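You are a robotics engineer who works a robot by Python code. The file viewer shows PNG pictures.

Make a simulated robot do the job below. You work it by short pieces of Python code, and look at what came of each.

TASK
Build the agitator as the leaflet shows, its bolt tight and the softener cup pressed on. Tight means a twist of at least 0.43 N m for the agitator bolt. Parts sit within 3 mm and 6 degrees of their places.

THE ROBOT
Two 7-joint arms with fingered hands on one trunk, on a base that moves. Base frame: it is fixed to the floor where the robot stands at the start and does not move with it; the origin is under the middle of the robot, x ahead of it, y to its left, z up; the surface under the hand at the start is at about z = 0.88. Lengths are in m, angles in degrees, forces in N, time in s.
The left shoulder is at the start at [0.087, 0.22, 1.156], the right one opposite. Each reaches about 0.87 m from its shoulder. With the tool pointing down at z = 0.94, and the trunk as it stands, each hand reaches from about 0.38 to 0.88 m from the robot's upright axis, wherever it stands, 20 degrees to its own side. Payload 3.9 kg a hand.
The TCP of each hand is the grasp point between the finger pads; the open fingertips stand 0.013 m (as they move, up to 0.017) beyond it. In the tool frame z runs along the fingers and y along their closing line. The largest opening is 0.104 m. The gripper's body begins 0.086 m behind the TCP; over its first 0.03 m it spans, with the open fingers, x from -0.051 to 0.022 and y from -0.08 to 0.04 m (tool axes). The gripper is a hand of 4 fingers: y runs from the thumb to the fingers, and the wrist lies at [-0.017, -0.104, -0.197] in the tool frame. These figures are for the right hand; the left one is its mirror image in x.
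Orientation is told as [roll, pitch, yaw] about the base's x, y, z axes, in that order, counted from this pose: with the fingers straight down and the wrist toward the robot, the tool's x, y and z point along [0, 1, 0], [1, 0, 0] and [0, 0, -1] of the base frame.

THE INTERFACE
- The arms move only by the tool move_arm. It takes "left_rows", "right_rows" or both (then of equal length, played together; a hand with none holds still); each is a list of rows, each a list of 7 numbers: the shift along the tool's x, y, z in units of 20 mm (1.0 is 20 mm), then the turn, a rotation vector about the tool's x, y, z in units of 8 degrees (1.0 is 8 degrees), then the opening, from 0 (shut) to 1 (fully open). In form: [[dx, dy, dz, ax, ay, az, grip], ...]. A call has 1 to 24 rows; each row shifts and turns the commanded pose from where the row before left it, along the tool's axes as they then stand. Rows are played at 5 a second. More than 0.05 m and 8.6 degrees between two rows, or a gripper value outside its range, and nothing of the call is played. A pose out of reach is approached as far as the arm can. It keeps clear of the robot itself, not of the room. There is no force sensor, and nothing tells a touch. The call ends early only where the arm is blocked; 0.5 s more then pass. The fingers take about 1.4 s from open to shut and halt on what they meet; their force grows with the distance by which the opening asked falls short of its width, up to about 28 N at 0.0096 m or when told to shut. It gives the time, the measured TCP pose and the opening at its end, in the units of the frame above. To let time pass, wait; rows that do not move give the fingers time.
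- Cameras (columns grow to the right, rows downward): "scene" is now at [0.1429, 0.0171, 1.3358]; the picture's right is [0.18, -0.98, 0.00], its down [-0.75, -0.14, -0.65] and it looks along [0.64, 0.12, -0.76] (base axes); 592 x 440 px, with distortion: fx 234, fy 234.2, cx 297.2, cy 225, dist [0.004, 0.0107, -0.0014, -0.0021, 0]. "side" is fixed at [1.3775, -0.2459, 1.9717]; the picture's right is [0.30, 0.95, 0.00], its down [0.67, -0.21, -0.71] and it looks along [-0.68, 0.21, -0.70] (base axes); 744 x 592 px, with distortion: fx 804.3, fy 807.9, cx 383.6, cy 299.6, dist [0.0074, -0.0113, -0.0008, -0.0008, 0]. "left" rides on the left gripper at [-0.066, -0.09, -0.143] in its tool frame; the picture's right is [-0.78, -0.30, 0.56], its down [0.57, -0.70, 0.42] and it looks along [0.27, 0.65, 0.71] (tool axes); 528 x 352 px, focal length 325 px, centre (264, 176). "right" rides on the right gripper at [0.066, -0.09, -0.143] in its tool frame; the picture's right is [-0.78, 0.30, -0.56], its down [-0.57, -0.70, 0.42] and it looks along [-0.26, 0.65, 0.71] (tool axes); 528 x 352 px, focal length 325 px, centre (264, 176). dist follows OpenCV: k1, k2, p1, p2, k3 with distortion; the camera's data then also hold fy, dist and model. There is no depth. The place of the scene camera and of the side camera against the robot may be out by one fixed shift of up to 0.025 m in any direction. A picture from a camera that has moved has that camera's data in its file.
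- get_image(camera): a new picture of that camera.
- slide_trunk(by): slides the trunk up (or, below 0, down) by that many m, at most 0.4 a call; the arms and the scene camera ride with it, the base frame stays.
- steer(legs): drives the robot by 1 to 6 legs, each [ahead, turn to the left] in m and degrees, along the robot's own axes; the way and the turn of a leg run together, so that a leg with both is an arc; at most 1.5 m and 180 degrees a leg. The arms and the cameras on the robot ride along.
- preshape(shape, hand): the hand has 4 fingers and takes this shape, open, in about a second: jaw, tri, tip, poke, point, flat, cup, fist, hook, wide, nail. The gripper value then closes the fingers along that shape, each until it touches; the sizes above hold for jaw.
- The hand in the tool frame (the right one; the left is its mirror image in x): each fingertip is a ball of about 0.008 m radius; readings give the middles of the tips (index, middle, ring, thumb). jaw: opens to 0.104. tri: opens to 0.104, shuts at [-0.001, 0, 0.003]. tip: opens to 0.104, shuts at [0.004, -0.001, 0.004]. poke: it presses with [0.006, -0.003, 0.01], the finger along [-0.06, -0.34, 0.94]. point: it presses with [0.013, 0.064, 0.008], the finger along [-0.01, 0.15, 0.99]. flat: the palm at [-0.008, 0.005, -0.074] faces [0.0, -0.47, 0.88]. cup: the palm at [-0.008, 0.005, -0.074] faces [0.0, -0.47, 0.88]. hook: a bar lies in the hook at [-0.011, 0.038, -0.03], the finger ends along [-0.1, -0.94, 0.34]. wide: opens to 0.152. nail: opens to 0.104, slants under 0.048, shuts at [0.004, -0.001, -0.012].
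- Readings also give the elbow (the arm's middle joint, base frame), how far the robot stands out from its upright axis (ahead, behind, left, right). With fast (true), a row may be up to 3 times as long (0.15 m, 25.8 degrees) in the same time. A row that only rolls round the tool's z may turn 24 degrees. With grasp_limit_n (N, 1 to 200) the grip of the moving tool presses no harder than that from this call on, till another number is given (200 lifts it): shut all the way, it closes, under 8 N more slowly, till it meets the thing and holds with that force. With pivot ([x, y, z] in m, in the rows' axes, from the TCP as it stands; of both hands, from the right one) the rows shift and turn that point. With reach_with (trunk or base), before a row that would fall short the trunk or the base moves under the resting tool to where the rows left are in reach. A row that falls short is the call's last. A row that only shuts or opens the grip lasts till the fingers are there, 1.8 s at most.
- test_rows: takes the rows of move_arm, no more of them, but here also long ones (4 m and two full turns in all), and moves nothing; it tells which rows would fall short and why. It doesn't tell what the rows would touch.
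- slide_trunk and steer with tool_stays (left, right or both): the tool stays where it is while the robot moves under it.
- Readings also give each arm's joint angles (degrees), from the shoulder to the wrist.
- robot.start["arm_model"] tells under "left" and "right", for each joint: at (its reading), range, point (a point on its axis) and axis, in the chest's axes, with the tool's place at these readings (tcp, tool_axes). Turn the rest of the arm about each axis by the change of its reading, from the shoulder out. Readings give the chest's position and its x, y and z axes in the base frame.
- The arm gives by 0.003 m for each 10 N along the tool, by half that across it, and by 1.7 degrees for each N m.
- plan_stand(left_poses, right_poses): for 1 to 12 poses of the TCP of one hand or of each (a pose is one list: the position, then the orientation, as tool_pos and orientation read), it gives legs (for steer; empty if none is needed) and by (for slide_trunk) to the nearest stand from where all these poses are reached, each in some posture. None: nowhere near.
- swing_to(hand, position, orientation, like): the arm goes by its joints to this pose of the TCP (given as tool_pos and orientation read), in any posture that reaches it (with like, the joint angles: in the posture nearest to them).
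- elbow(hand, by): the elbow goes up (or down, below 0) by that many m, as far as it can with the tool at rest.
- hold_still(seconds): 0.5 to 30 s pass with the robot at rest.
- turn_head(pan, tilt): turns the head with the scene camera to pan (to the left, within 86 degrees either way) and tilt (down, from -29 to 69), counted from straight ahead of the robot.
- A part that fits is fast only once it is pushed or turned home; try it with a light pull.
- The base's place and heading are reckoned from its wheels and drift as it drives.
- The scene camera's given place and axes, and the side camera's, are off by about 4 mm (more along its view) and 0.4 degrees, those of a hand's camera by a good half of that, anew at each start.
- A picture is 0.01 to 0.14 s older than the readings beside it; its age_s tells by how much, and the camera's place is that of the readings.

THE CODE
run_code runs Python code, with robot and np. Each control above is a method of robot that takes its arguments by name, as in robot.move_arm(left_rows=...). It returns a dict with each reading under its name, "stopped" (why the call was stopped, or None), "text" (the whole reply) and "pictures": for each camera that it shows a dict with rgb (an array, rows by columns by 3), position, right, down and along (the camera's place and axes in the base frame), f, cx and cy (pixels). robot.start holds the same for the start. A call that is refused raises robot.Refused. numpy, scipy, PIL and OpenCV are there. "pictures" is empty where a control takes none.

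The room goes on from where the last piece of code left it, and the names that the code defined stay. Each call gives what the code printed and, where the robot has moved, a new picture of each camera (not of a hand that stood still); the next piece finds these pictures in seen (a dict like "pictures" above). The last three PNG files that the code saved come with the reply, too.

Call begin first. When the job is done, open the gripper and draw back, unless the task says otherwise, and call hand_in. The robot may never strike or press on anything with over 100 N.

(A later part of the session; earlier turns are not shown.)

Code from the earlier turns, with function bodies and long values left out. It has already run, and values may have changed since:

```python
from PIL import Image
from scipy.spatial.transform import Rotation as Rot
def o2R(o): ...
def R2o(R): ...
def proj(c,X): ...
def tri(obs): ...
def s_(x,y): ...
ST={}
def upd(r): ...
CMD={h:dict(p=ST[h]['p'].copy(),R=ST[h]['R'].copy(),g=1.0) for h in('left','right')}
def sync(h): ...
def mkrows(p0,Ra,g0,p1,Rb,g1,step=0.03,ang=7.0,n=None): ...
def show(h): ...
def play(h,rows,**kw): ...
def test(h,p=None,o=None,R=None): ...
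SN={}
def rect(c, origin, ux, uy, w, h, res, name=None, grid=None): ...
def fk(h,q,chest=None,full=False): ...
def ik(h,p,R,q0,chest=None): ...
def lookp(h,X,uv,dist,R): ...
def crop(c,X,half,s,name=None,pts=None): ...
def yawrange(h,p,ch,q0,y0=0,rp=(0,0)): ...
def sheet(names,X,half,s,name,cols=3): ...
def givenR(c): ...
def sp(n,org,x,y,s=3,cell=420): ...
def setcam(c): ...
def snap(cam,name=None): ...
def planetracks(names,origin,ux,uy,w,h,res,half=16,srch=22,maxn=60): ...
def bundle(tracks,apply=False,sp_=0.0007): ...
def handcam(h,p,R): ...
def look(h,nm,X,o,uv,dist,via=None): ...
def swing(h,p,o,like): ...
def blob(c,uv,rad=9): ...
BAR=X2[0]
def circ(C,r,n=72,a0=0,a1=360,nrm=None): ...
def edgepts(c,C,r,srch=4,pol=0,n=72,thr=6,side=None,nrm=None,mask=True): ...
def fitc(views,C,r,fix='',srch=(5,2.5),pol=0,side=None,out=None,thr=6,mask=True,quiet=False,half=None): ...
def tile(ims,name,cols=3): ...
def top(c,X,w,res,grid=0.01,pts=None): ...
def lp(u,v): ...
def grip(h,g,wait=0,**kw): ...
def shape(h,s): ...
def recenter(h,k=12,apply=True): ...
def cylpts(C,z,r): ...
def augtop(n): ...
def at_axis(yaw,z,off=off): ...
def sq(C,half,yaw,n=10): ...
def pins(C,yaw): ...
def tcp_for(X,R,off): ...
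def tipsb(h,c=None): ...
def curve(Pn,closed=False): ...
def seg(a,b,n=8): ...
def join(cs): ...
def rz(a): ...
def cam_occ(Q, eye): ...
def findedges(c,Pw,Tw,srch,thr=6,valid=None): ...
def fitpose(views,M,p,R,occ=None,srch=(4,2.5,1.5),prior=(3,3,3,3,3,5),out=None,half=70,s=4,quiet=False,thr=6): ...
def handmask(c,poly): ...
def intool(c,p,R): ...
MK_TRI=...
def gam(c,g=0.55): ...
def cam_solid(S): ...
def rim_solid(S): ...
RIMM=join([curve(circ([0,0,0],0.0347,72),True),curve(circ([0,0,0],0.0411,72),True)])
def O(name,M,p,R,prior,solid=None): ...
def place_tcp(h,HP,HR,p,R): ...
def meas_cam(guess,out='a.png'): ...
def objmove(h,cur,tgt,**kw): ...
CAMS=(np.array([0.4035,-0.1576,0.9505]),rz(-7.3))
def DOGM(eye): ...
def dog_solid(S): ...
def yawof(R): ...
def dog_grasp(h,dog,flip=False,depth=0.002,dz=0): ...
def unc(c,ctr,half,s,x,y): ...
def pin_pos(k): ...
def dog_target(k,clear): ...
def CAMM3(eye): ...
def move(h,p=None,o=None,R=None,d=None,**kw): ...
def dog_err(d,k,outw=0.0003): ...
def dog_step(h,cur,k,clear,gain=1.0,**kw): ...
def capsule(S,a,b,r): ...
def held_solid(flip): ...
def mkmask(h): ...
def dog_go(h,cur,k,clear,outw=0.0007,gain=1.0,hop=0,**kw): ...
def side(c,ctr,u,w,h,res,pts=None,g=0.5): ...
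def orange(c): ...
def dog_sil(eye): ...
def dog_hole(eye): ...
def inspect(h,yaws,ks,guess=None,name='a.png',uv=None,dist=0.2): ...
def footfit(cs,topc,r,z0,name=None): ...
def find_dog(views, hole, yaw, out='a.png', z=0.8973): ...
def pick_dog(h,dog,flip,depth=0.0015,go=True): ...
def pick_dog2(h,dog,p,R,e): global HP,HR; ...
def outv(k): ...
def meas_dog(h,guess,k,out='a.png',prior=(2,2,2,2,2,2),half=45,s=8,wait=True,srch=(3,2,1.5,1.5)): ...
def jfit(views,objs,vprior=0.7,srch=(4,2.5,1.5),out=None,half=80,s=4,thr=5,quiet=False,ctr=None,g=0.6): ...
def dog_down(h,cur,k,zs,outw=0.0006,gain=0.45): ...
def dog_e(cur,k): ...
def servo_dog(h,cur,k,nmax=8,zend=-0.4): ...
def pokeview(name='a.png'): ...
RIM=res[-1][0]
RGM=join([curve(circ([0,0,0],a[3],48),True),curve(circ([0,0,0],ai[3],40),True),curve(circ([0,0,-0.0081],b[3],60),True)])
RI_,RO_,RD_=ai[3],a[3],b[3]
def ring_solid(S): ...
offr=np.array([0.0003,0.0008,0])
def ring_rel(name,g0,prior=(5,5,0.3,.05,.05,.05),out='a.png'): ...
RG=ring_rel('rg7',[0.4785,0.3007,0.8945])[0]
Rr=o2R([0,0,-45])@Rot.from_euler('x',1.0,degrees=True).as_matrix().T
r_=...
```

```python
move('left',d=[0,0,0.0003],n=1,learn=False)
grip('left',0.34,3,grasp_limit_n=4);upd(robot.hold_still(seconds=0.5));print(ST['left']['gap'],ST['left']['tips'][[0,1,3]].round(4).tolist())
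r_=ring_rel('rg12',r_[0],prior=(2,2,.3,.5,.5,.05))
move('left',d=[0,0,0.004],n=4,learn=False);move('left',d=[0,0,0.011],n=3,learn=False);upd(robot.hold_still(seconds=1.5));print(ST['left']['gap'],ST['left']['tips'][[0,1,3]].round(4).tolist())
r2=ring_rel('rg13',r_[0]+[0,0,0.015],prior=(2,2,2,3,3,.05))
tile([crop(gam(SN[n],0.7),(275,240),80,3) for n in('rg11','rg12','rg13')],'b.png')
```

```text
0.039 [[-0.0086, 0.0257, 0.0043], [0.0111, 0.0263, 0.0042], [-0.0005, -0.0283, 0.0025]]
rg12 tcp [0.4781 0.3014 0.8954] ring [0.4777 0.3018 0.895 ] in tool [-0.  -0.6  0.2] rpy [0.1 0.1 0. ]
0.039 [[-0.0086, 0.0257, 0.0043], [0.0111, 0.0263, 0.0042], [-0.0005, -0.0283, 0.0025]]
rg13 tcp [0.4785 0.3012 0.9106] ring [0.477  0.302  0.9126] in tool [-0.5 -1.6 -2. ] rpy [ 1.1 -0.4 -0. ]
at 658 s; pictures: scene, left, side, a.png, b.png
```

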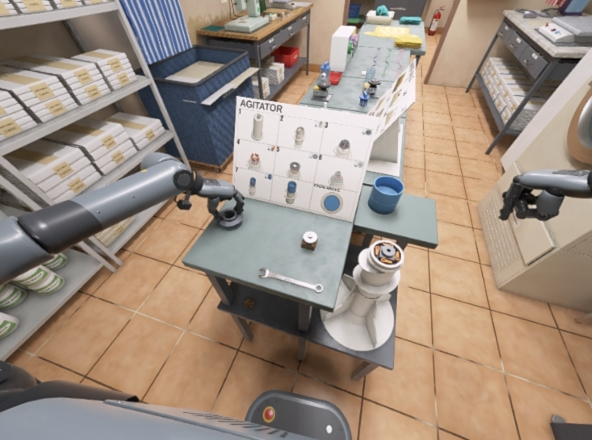

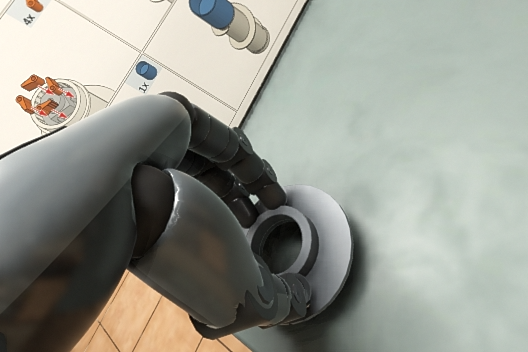

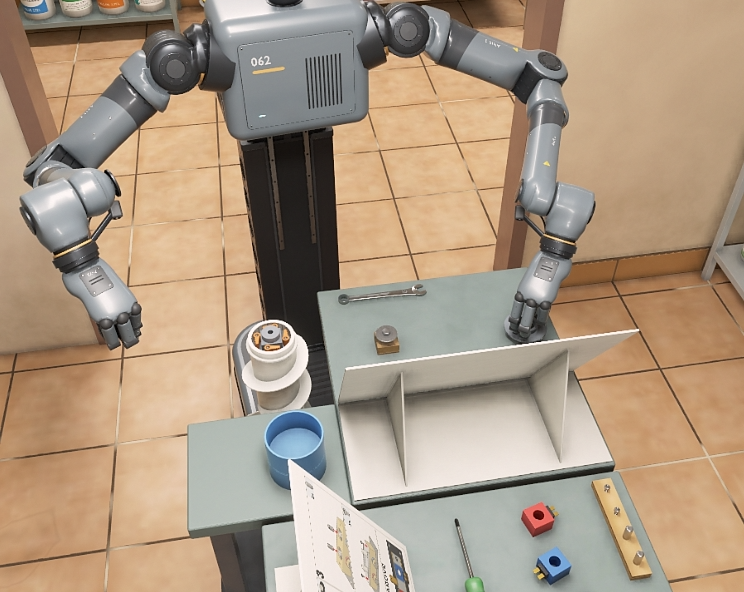

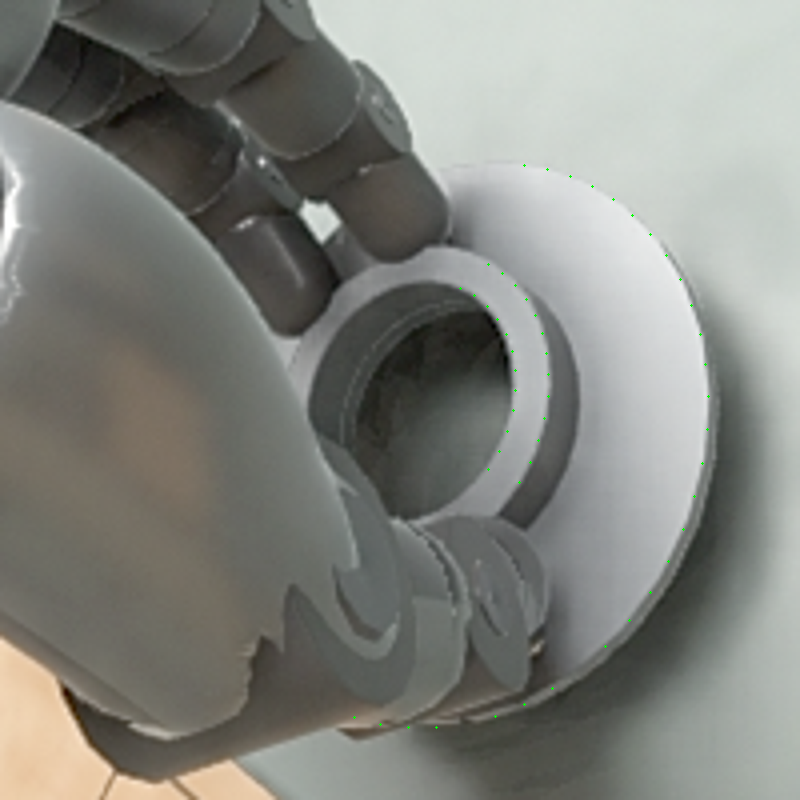

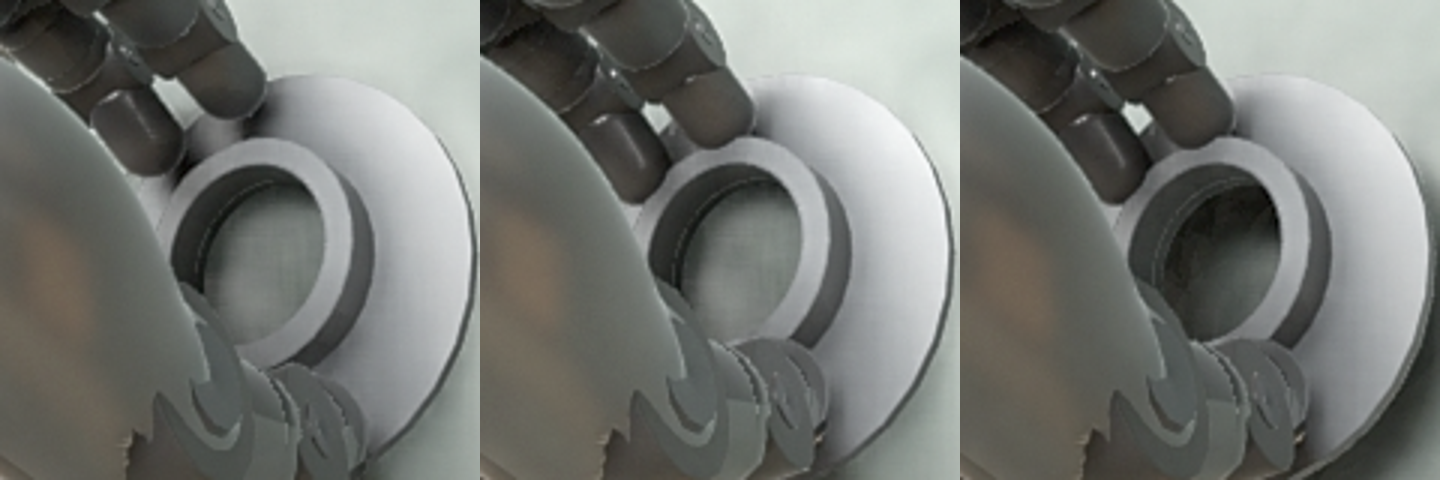

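```python
HP,HR=intool(SN['rg12'],r_[0],np.eye(3));print(HP)
move('left',d=[-0.01,-0.01,0.075],step=0.012)
move('left',p=[0.41,-0.03,0.995],step=0.015);upd(robot.hold_still(seconds=0.5));print(ST['left']['gap'],ST['left']['q'])
snap('left','rg14')
tile([crop(gam(SN[n],0.7),(275,240),80,4) for n in('rg13','rg14')],'b.png')
```

```text
[-0.     -0.0006  0.0003]
0.0379 [44.3, 40.3, -53.8, 121.1, 41.6, -71.1, 33.2]
at 665 s; pictures: scene, left, side, b.png
```

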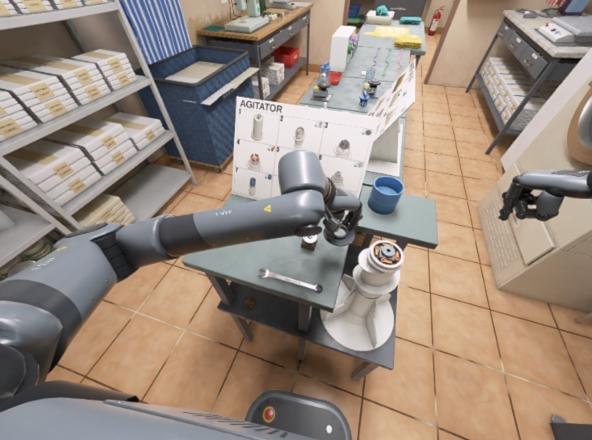

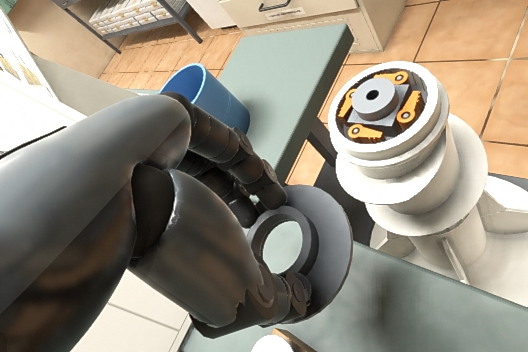

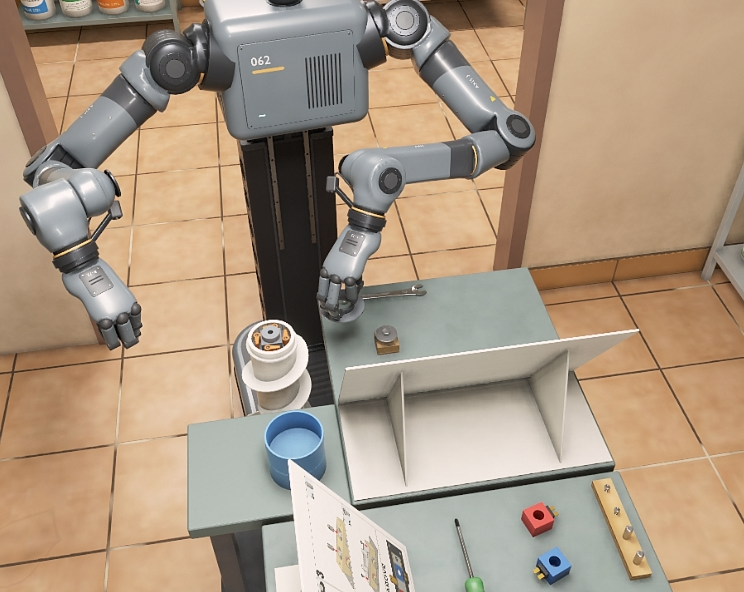

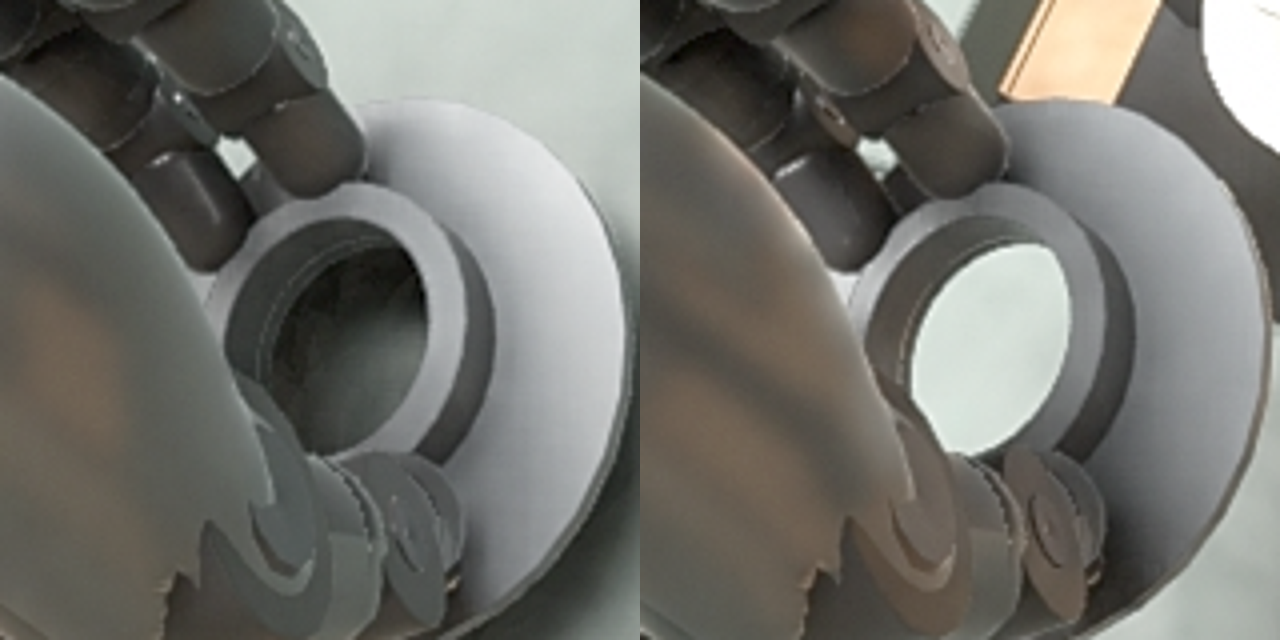

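```python
RH=0.011
tgt=CAMS[0]+[0,0,RH+0.010]
tp,tR=place_tcp('left',HP,HR,tgt,np.eye(3));print(tp,R2o(tR))
move('left',tp+[0,0,0.02],R=tR,step=0.015);move('left',tp,step=0.005)
R=o2R([0,-10,50]);p=lookp('right',CAMS[0]+[0,0,0.005],(100,130),0.26,R);print(p)
move('right',p+[0,-0.04,0.03],R=R);move('right',p,R=R,step=0.012)
def ringheld(S):
    return ring_solid(S)
def meas_ring(guess,out='a.png',srch=(5,3,2,1.5),prior=(2,2,2,1.5,1.5,.05)):
    upd(robot.hold_still(seconds=0.5));c=handmask(snap('left','own'),MK_TRI);snap('right','obs')
    res=jfit(['own','obs'],[O('ring',RGM2,guess,c['mR']@HR,prior,ring_solid),O('cam',CAMM3,CAMS[0],CAMS[1],[.05]*6,cam_solid),O('rim',RIMM,RIM,np.eye(3),[.2,.2,.1,.05,.05,.05],rim_solid)],out=out,ctr=CAMS[0]+[0,0,0.005],half=100,s=4,srch=srch,quiet=True,g=0.7)
    d=res[0];b=d[0]+d[1]@[0,0,-RH]
    print('ring bottom - cam boss top mm',((b-CAMS[0])*1000).round(1),'rpy',Rot.from_matrix(d[1]).as_euler('xyz',degrees=True).round(1),'shift',(jfit.shift*1000).round(1).tolist(),'px',proj(jfit.cams[0],d[0]).round(1),ST['left']['gap'])
    return d
RGM2=join([RGM,curve(circ([0,0,-0.011],RD_,60),True),curve(circ([0,0,-0.011],RI_,40),True)])
cur=meas_ring(tgt)
```

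```text
[ 0.4039 -0.158   0.9719] [ -0.0396  -0.8187 -44.8779]
[ 0.4509 -0.2765  1.0195]
ring bottom - cam boss top mm [ 0.7 -0.4  9. ] rpy [-0.6 -0.3 -0. ] shift [[-0.4, -0.0, 0.4], [0.8, -0.7, -0.1]] px [276.  243.5] 0.0378
at 672 s; pictures: scene, right, left, side, a.png
```

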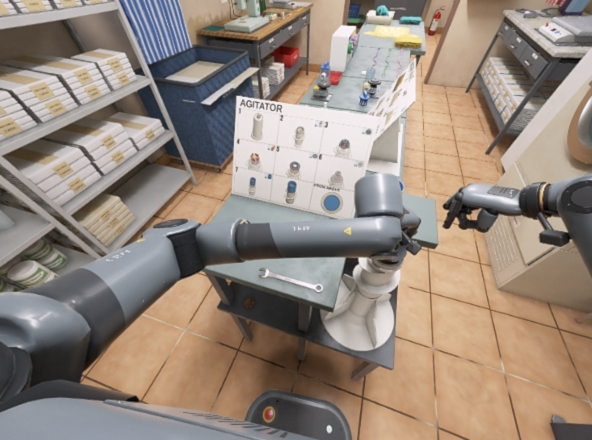

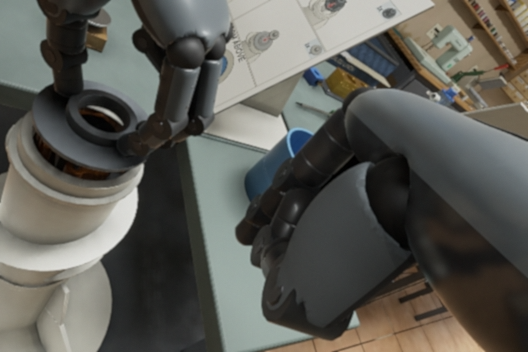

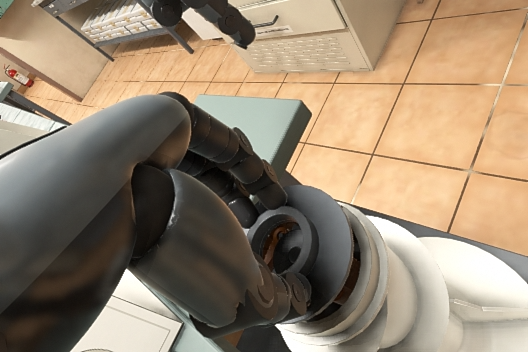

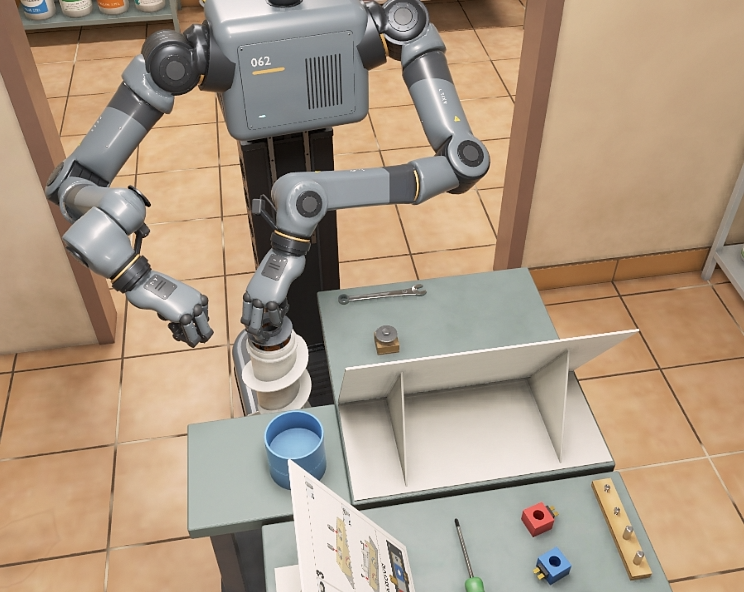

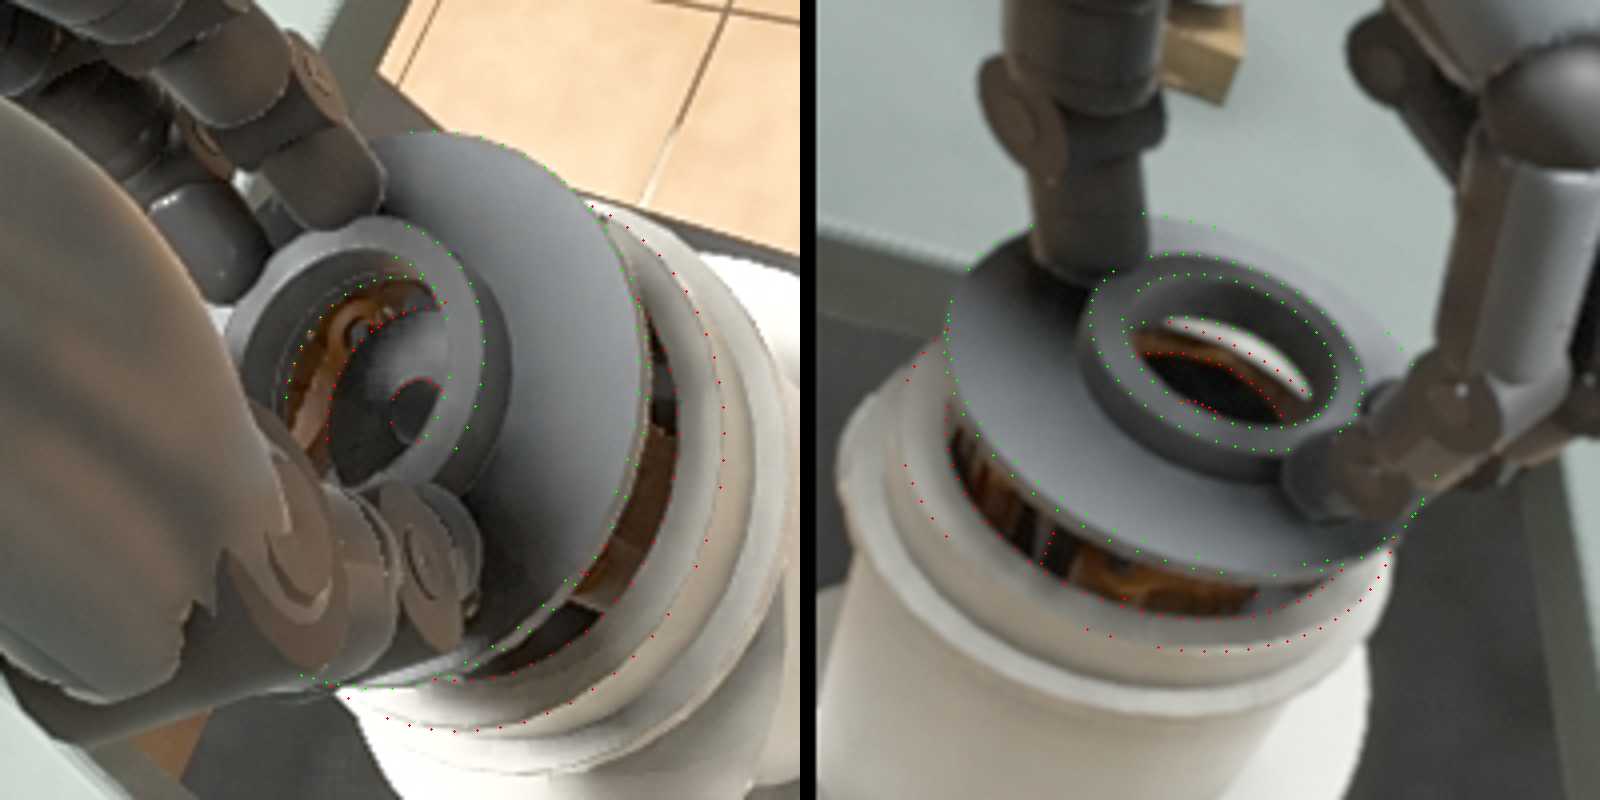

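```python
def ring_go(cur,z,gain=0.6):
    b=cur[0]+cur[1]@[0,0,-RH]-CAMS[0];d=np.array([-b[0]*gain,-b[1]*gain,z-b[2]])
    move('left',d=d,n=max(2,int(abs(d[2])/0.001)),learn=False)
    return meas_ring(cur[0]+d,srch=(4,2.5,1.5,1.5))
cur=ring_go(cur,0.004);cur=ring_go(cur,0.0012)
```

```text
ring bottom - cam boss top mm [ 1.4 -0.9  3.7] rpy [-0.3 -0.4  0. ] shift [[0.3, -0.3, 0.3], [1.1, -0.8, -0.3]] px [276.2 243.5] 0.0378
ring bottom - cam boss top mm [ 0.8 -0.6  1.4] rpy [-0.1 -0.7 -0. ] shift [[0.5, 0.1, -0.1], [0.9, -0.9, -0.4]] px [276.2 243.4] 0.0378
at 675 s; pictures: scene, left, side, a.png
```

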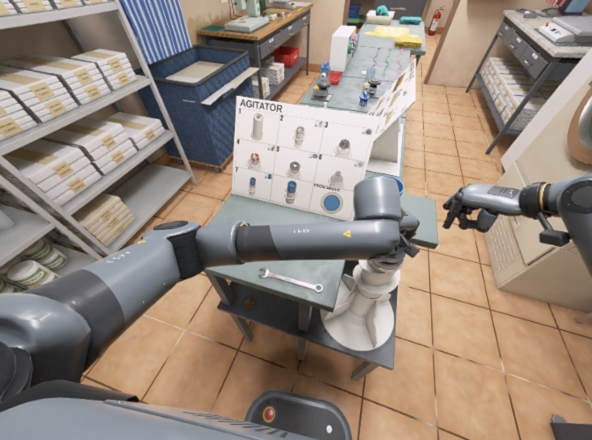

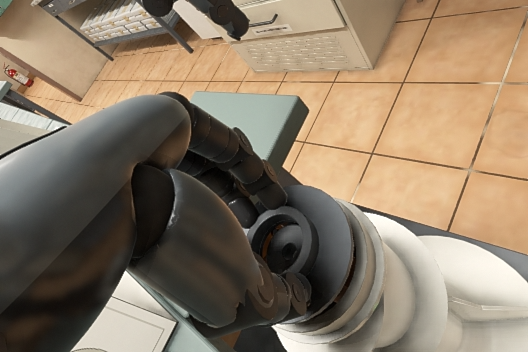

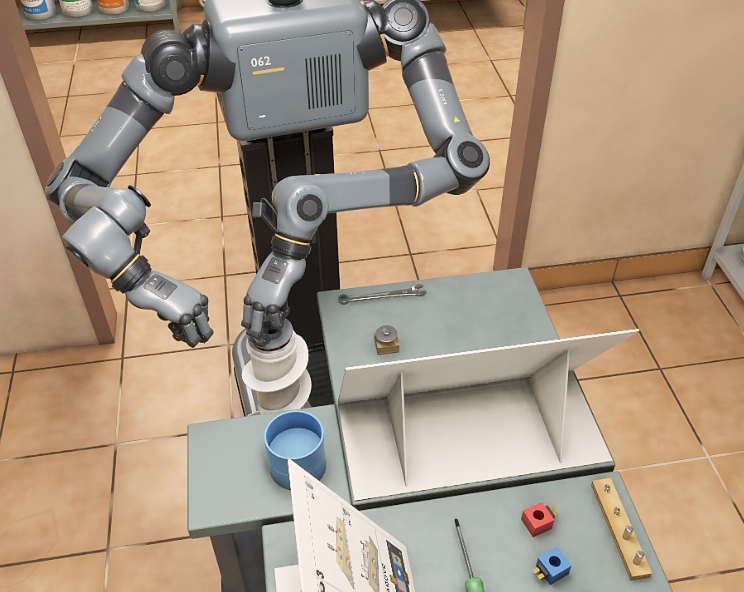

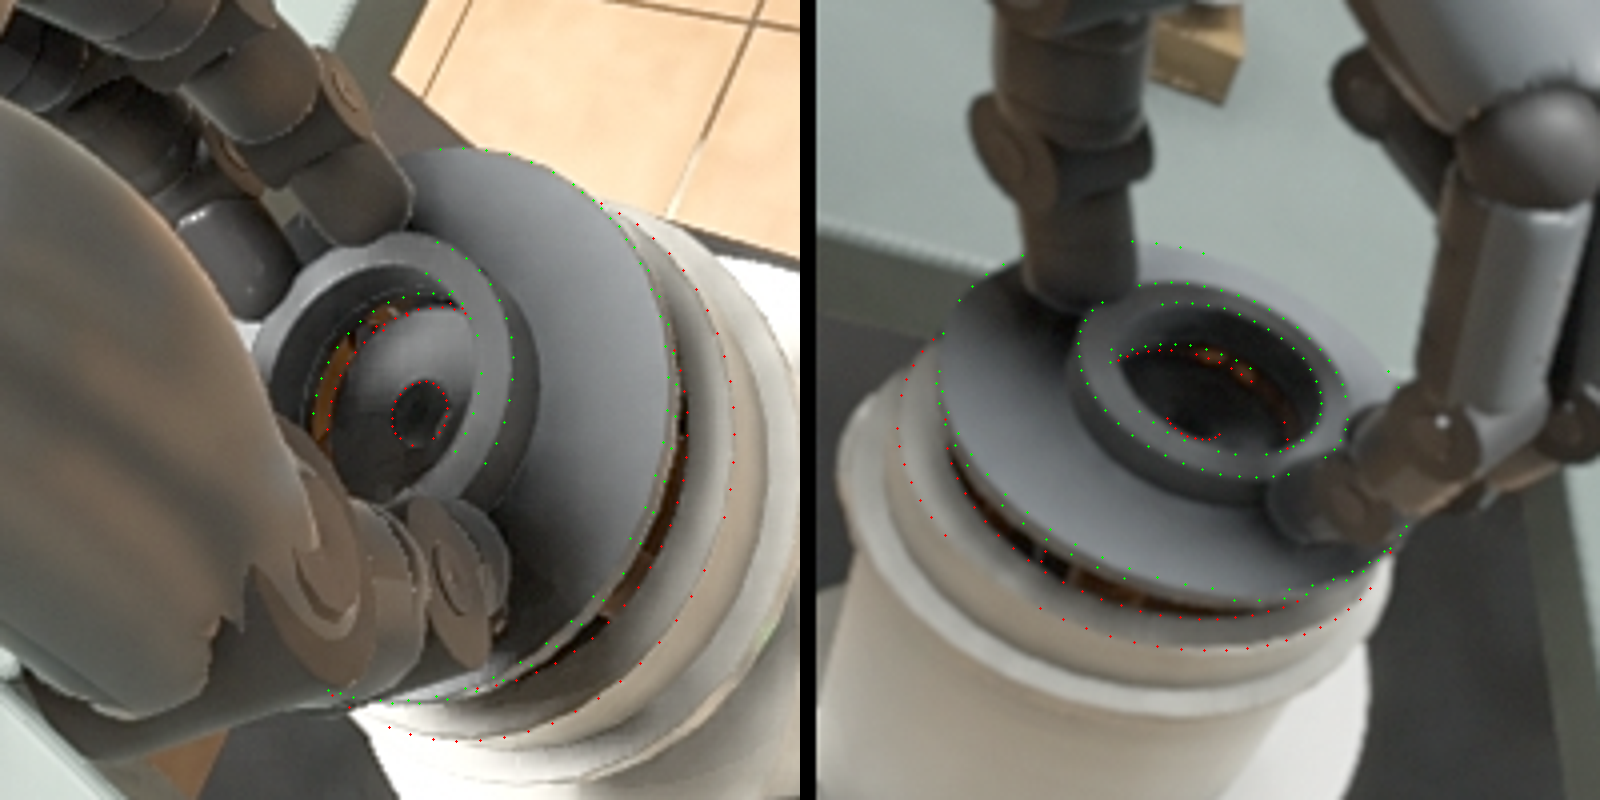

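```python
for i in range(4):
    b=cur[0]+cur[1]@[0,0,-RH]-CAMS[0]
    if np.linalg.norm(b[:2])<0.00055: break
    cur=ring_go(cur,0.001,0.65)
b=cur[0]+cur[1]@[0,0,-RH]-CAMS[0]
if np.linalg.norm(b[:2])<0.00055:
    for z in(-0.0006,-0.0022):
        ref=proj(jfit.cams[0],cur[0]);cur=ring_go(cur,z,0.3)
        if np.linalg.norm(proj(jfit.cams[0],cur[0])-ref)>1.0: print('shifted');break
```

```text
ring bottom - cam boss top mm [0.7 0.5 1.1] rpy [-0.3 -0.6  0. ] shift [[1.1, -0.0, 0.1], [0.9, -0.6, -0.6]] px [276.3 243.4] 0.0378
ring bottom - cam boss top mm [-1.1 -0.6  0.3] rpy [ 0.  -0.9 -0. ] shift [[0.1, -0.5, -0.5], [1.1, -0.5, -0.9]] px [276.  243.5] 0.0378
ring bottom - cam boss top mm [ 0.8 -0.4  1.5] rpy [-0.3 -0.8 -0.1] shift [[0.3, -0.6, 0.0], [1.0, -0.8, -0.7]] px [276.2 243.4] 0.0378
ring bottom - cam boss top mm [0.2 0.1 0.1] rpy [ 0.1 -0.9 -0. ] shift [[0.8, -0.9, 0.5], [1.2, -0.9, -0.7]] px [276.5 242.6] 0.0378
ring bottom - cam boss top mm [-0.2  0.3  0.2] rpy [-0.2 -0.9 -0. ] shift [[1.0, -1.1, 0.4], [1.0, -0.5, -0.9]] px [276.3 243.3] 0.0378
ring bottom - cam boss top mm [-0.8 -0.4 -2.7] rpy [-0.8 -1.4 -0. ] shift [[0.2, -0.7, -0.3], [0.9, -0.9, -0.6]] px [276.7 243.4] 0.0371
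at 682 s; pictures: scene, left, side, a.png
```

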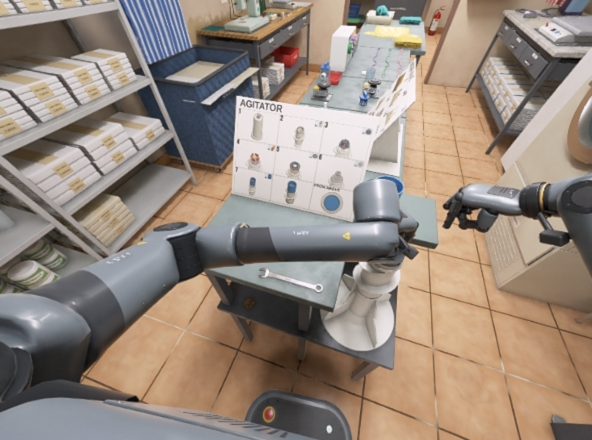

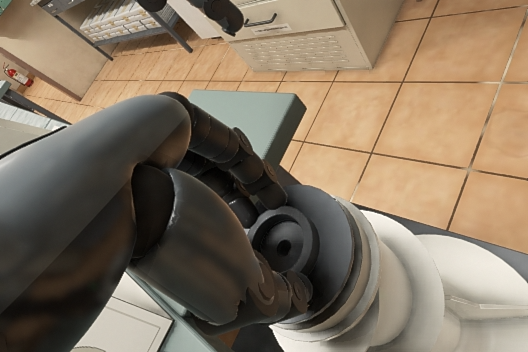

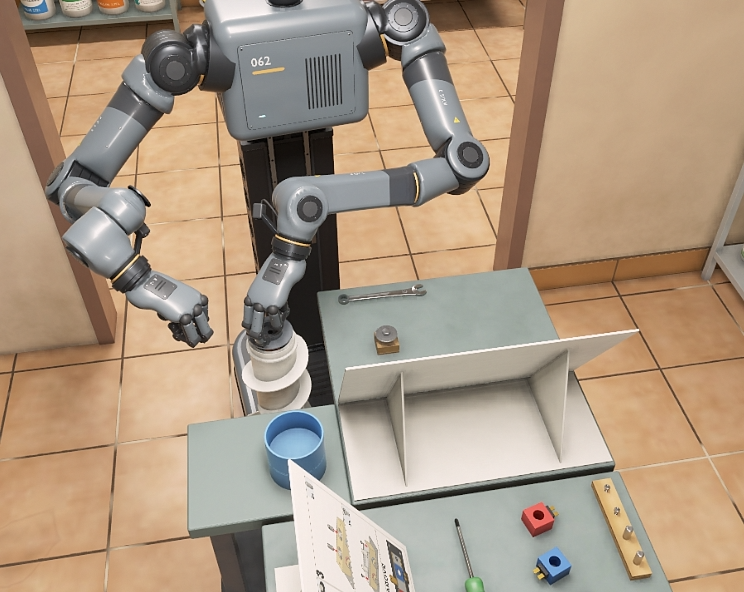

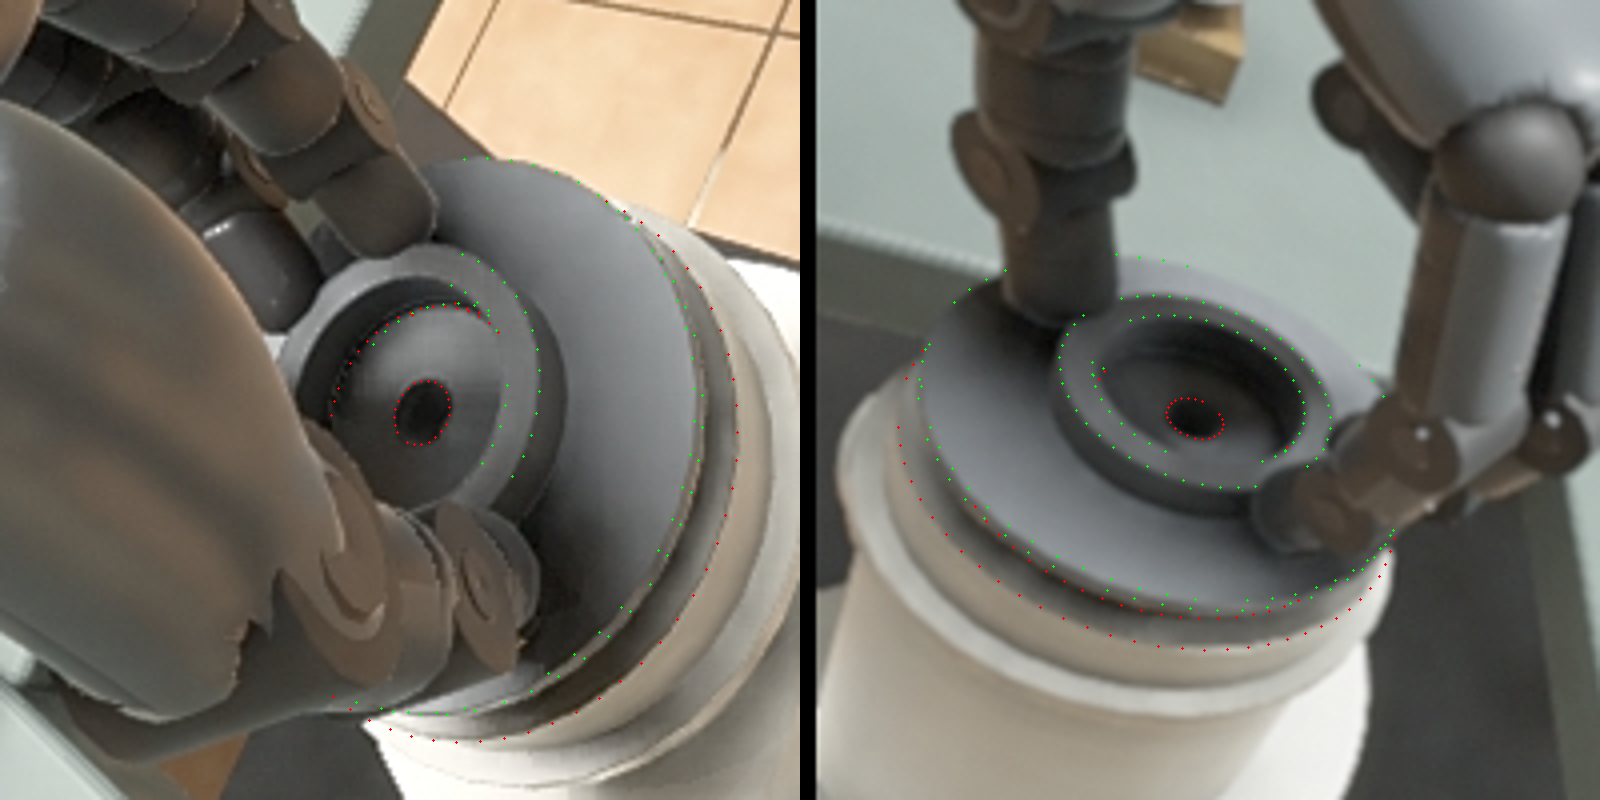

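```python
for z in(-0.0055,-0.008,-0.0102):
    ref=proj(jfit.cams[0],cur[0]);cur=ring_go(cur,z,0.35)
    if np.linalg.norm(proj(jfit.cams[0],cur[0])-ref)>1.3: print('shifted');break
```

```text
ring bottom - cam boss top mm [ 0.1 -0.5 -5.8] rpy [-0.9 -0.8 -0. ] shift [[0.6, -1.0, 0.1], [0.9, -1.0, -0.5]] px [276.8 243.4] 0.0371
ring bottom - cam boss top mm [-0.4  0.4 -7.2] rpy [-0.5 -0.9  0. ] shift [[0.1, -0.4, 0.6], [0.8, -0.8, -0.5]] px [276.2 243.5] 0.037
ring bottom - cam boss top mm [-0.5 -0.  -9.5] rpy [-0.4 -1.2 -0. ] shift [[-0.0, -1.1, 0.0], [1.1, 0.2, -1.1]] px [276.3 243.4] 0.0373
at 685 s; pictures: scene, left, side, a.png
```

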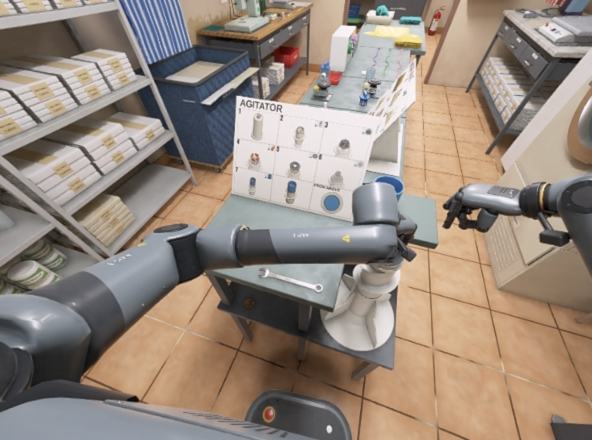

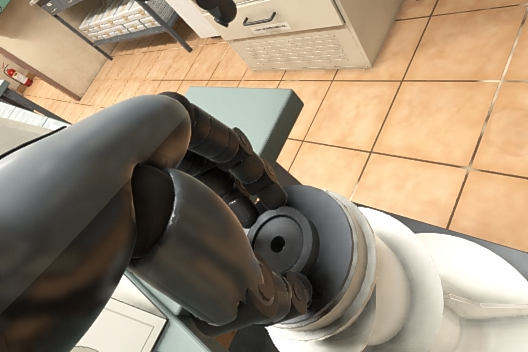

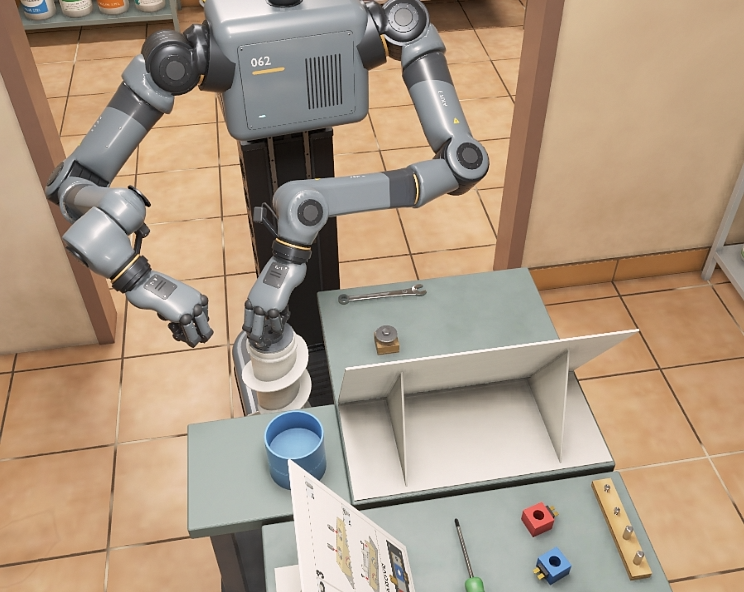

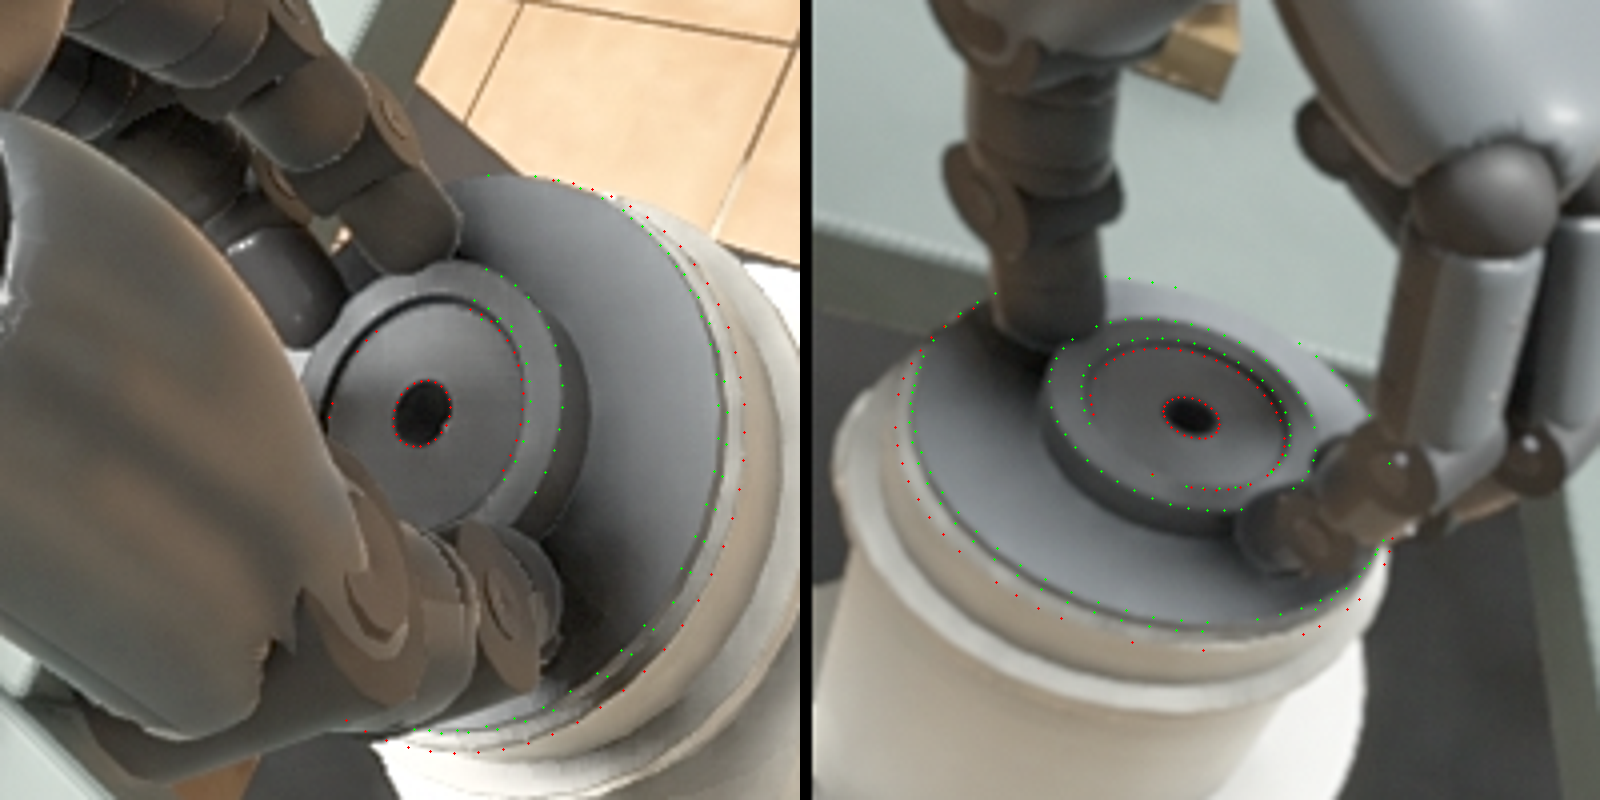

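```python
move('left',d=[0,0,-0.001],n=2,learn=False)
grip('left',0.5,2)
move('left',d=[0,0,0.04],step=0.007,learn=False)
move('right',d=[0,-0.06,0.04]);move('right',p=[0.46,-0.38,1.08],o=[0,0,25])
def inspect_ring(yaws=(-90,-10)):
    ns=[]
    for i,y in enumerate(yaws):
        R=o2R([0,0,y]);p=lookp('left',[BAR[0],BAR[1],0.945],(410,230),0.205,R);move('left',p,R=R);robot.hold_still(seconds=0.5);snap('left','ins%d'%i);ns.append('ins%d'%i)
    res=jfit(ns,[O('ring',RGM2,CAMS[0],np.eye(3),[1,1,1.5,2,2,.05],ring_solid),O('cam',CAMM3,CAMS[0],CAMS[1],[.2,.2,.05,.05,.05,.05],cam_solid),O('rim',RIMM,RIM,np.eye(3),[.4,.4,.1,.05,.05,.05],rim_solid)],out='a.png',ctr=CAMS[0],half=90,s=4,srch=(3,2,1.5,1.5))
    return res
res=inspect_ring()
```

```text
ring [ 0.4032 -0.1574  0.9511] rpy [ 0.  -0.4 -0. ] n [183, 179]
cam [ 0.4033 -0.1575  0.9505] rpy [ 0.   0.  -7.3] n [72, 72]
rim [ 0.4038 -0.1576  0.9383] rpy [-0. -0. -0.] n [62, 69]
view shifts [[0.4, -0.3, -1.0], [0.1, -0.2, 0.1]]
at 697 s; pictures: scene, right, left, side, a.png
```

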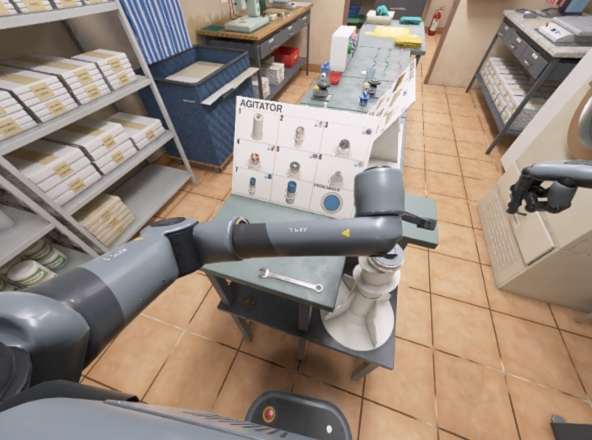

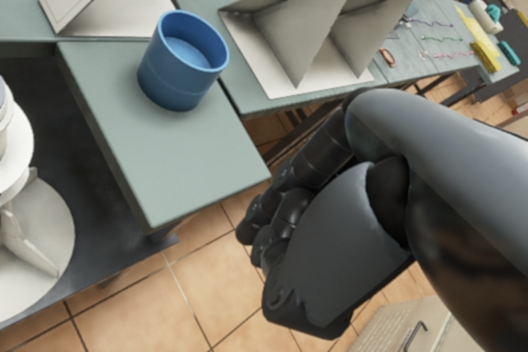

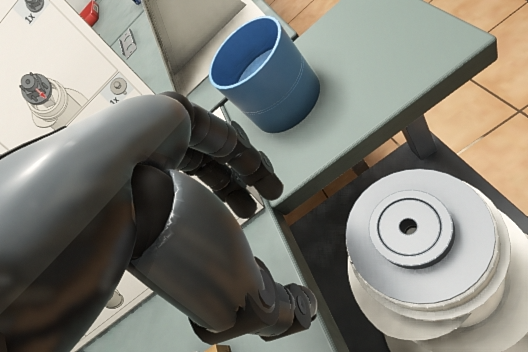

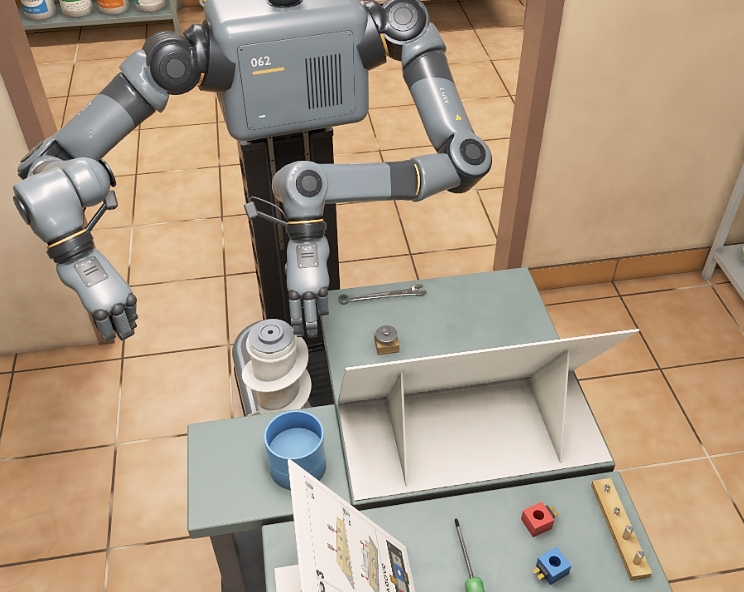

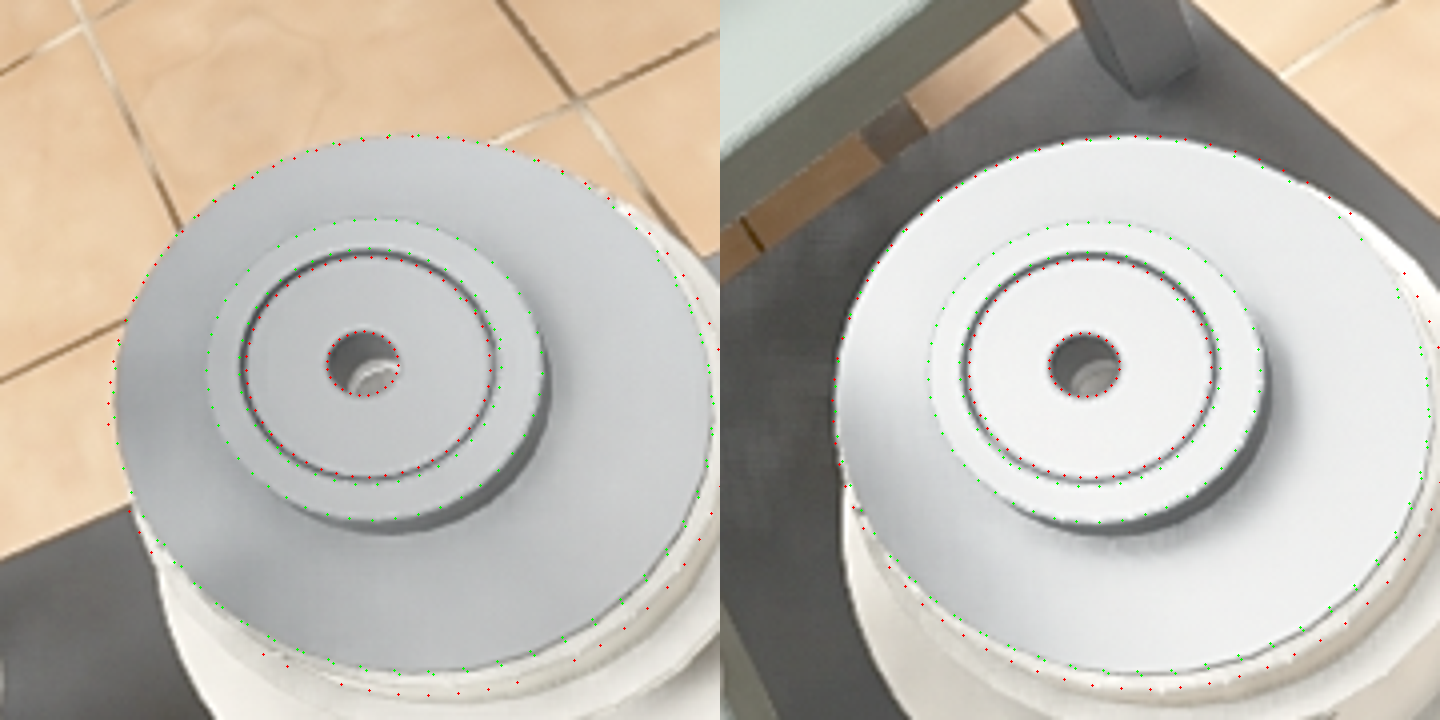

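```python
RINGS=res[0]
BT=np.array([0.4349,0.0455,0.916])
move('left',d=[0,0.06,0.04])
look('left','bt1',BT,[0,0,0],(410,230),0.19)
look('left','bt2',BT,[0,0,-80],(410,230),0.19)
print(ST['left']['q'])
tile([crop(gam(SN[n],1.3),BT,55,7) for n in('bt1','bt2')],'a.png')
```

```text
bt1 tcp [0.4533 0.1062 0.949 ] cam [0.3661 0.0434 1.0931] every row is in reach
left fingertips at
bt2 tcp [0.4979 0.038  0.949 ] cam [0.4208 0.1129 1.0931] every row is in reach
left fingertips at
[54.7, 42.6, -52.6, 91.4, 86.6, -62.4, -31.7]
at 704 s; pictures: scene, left, side, a.png
```

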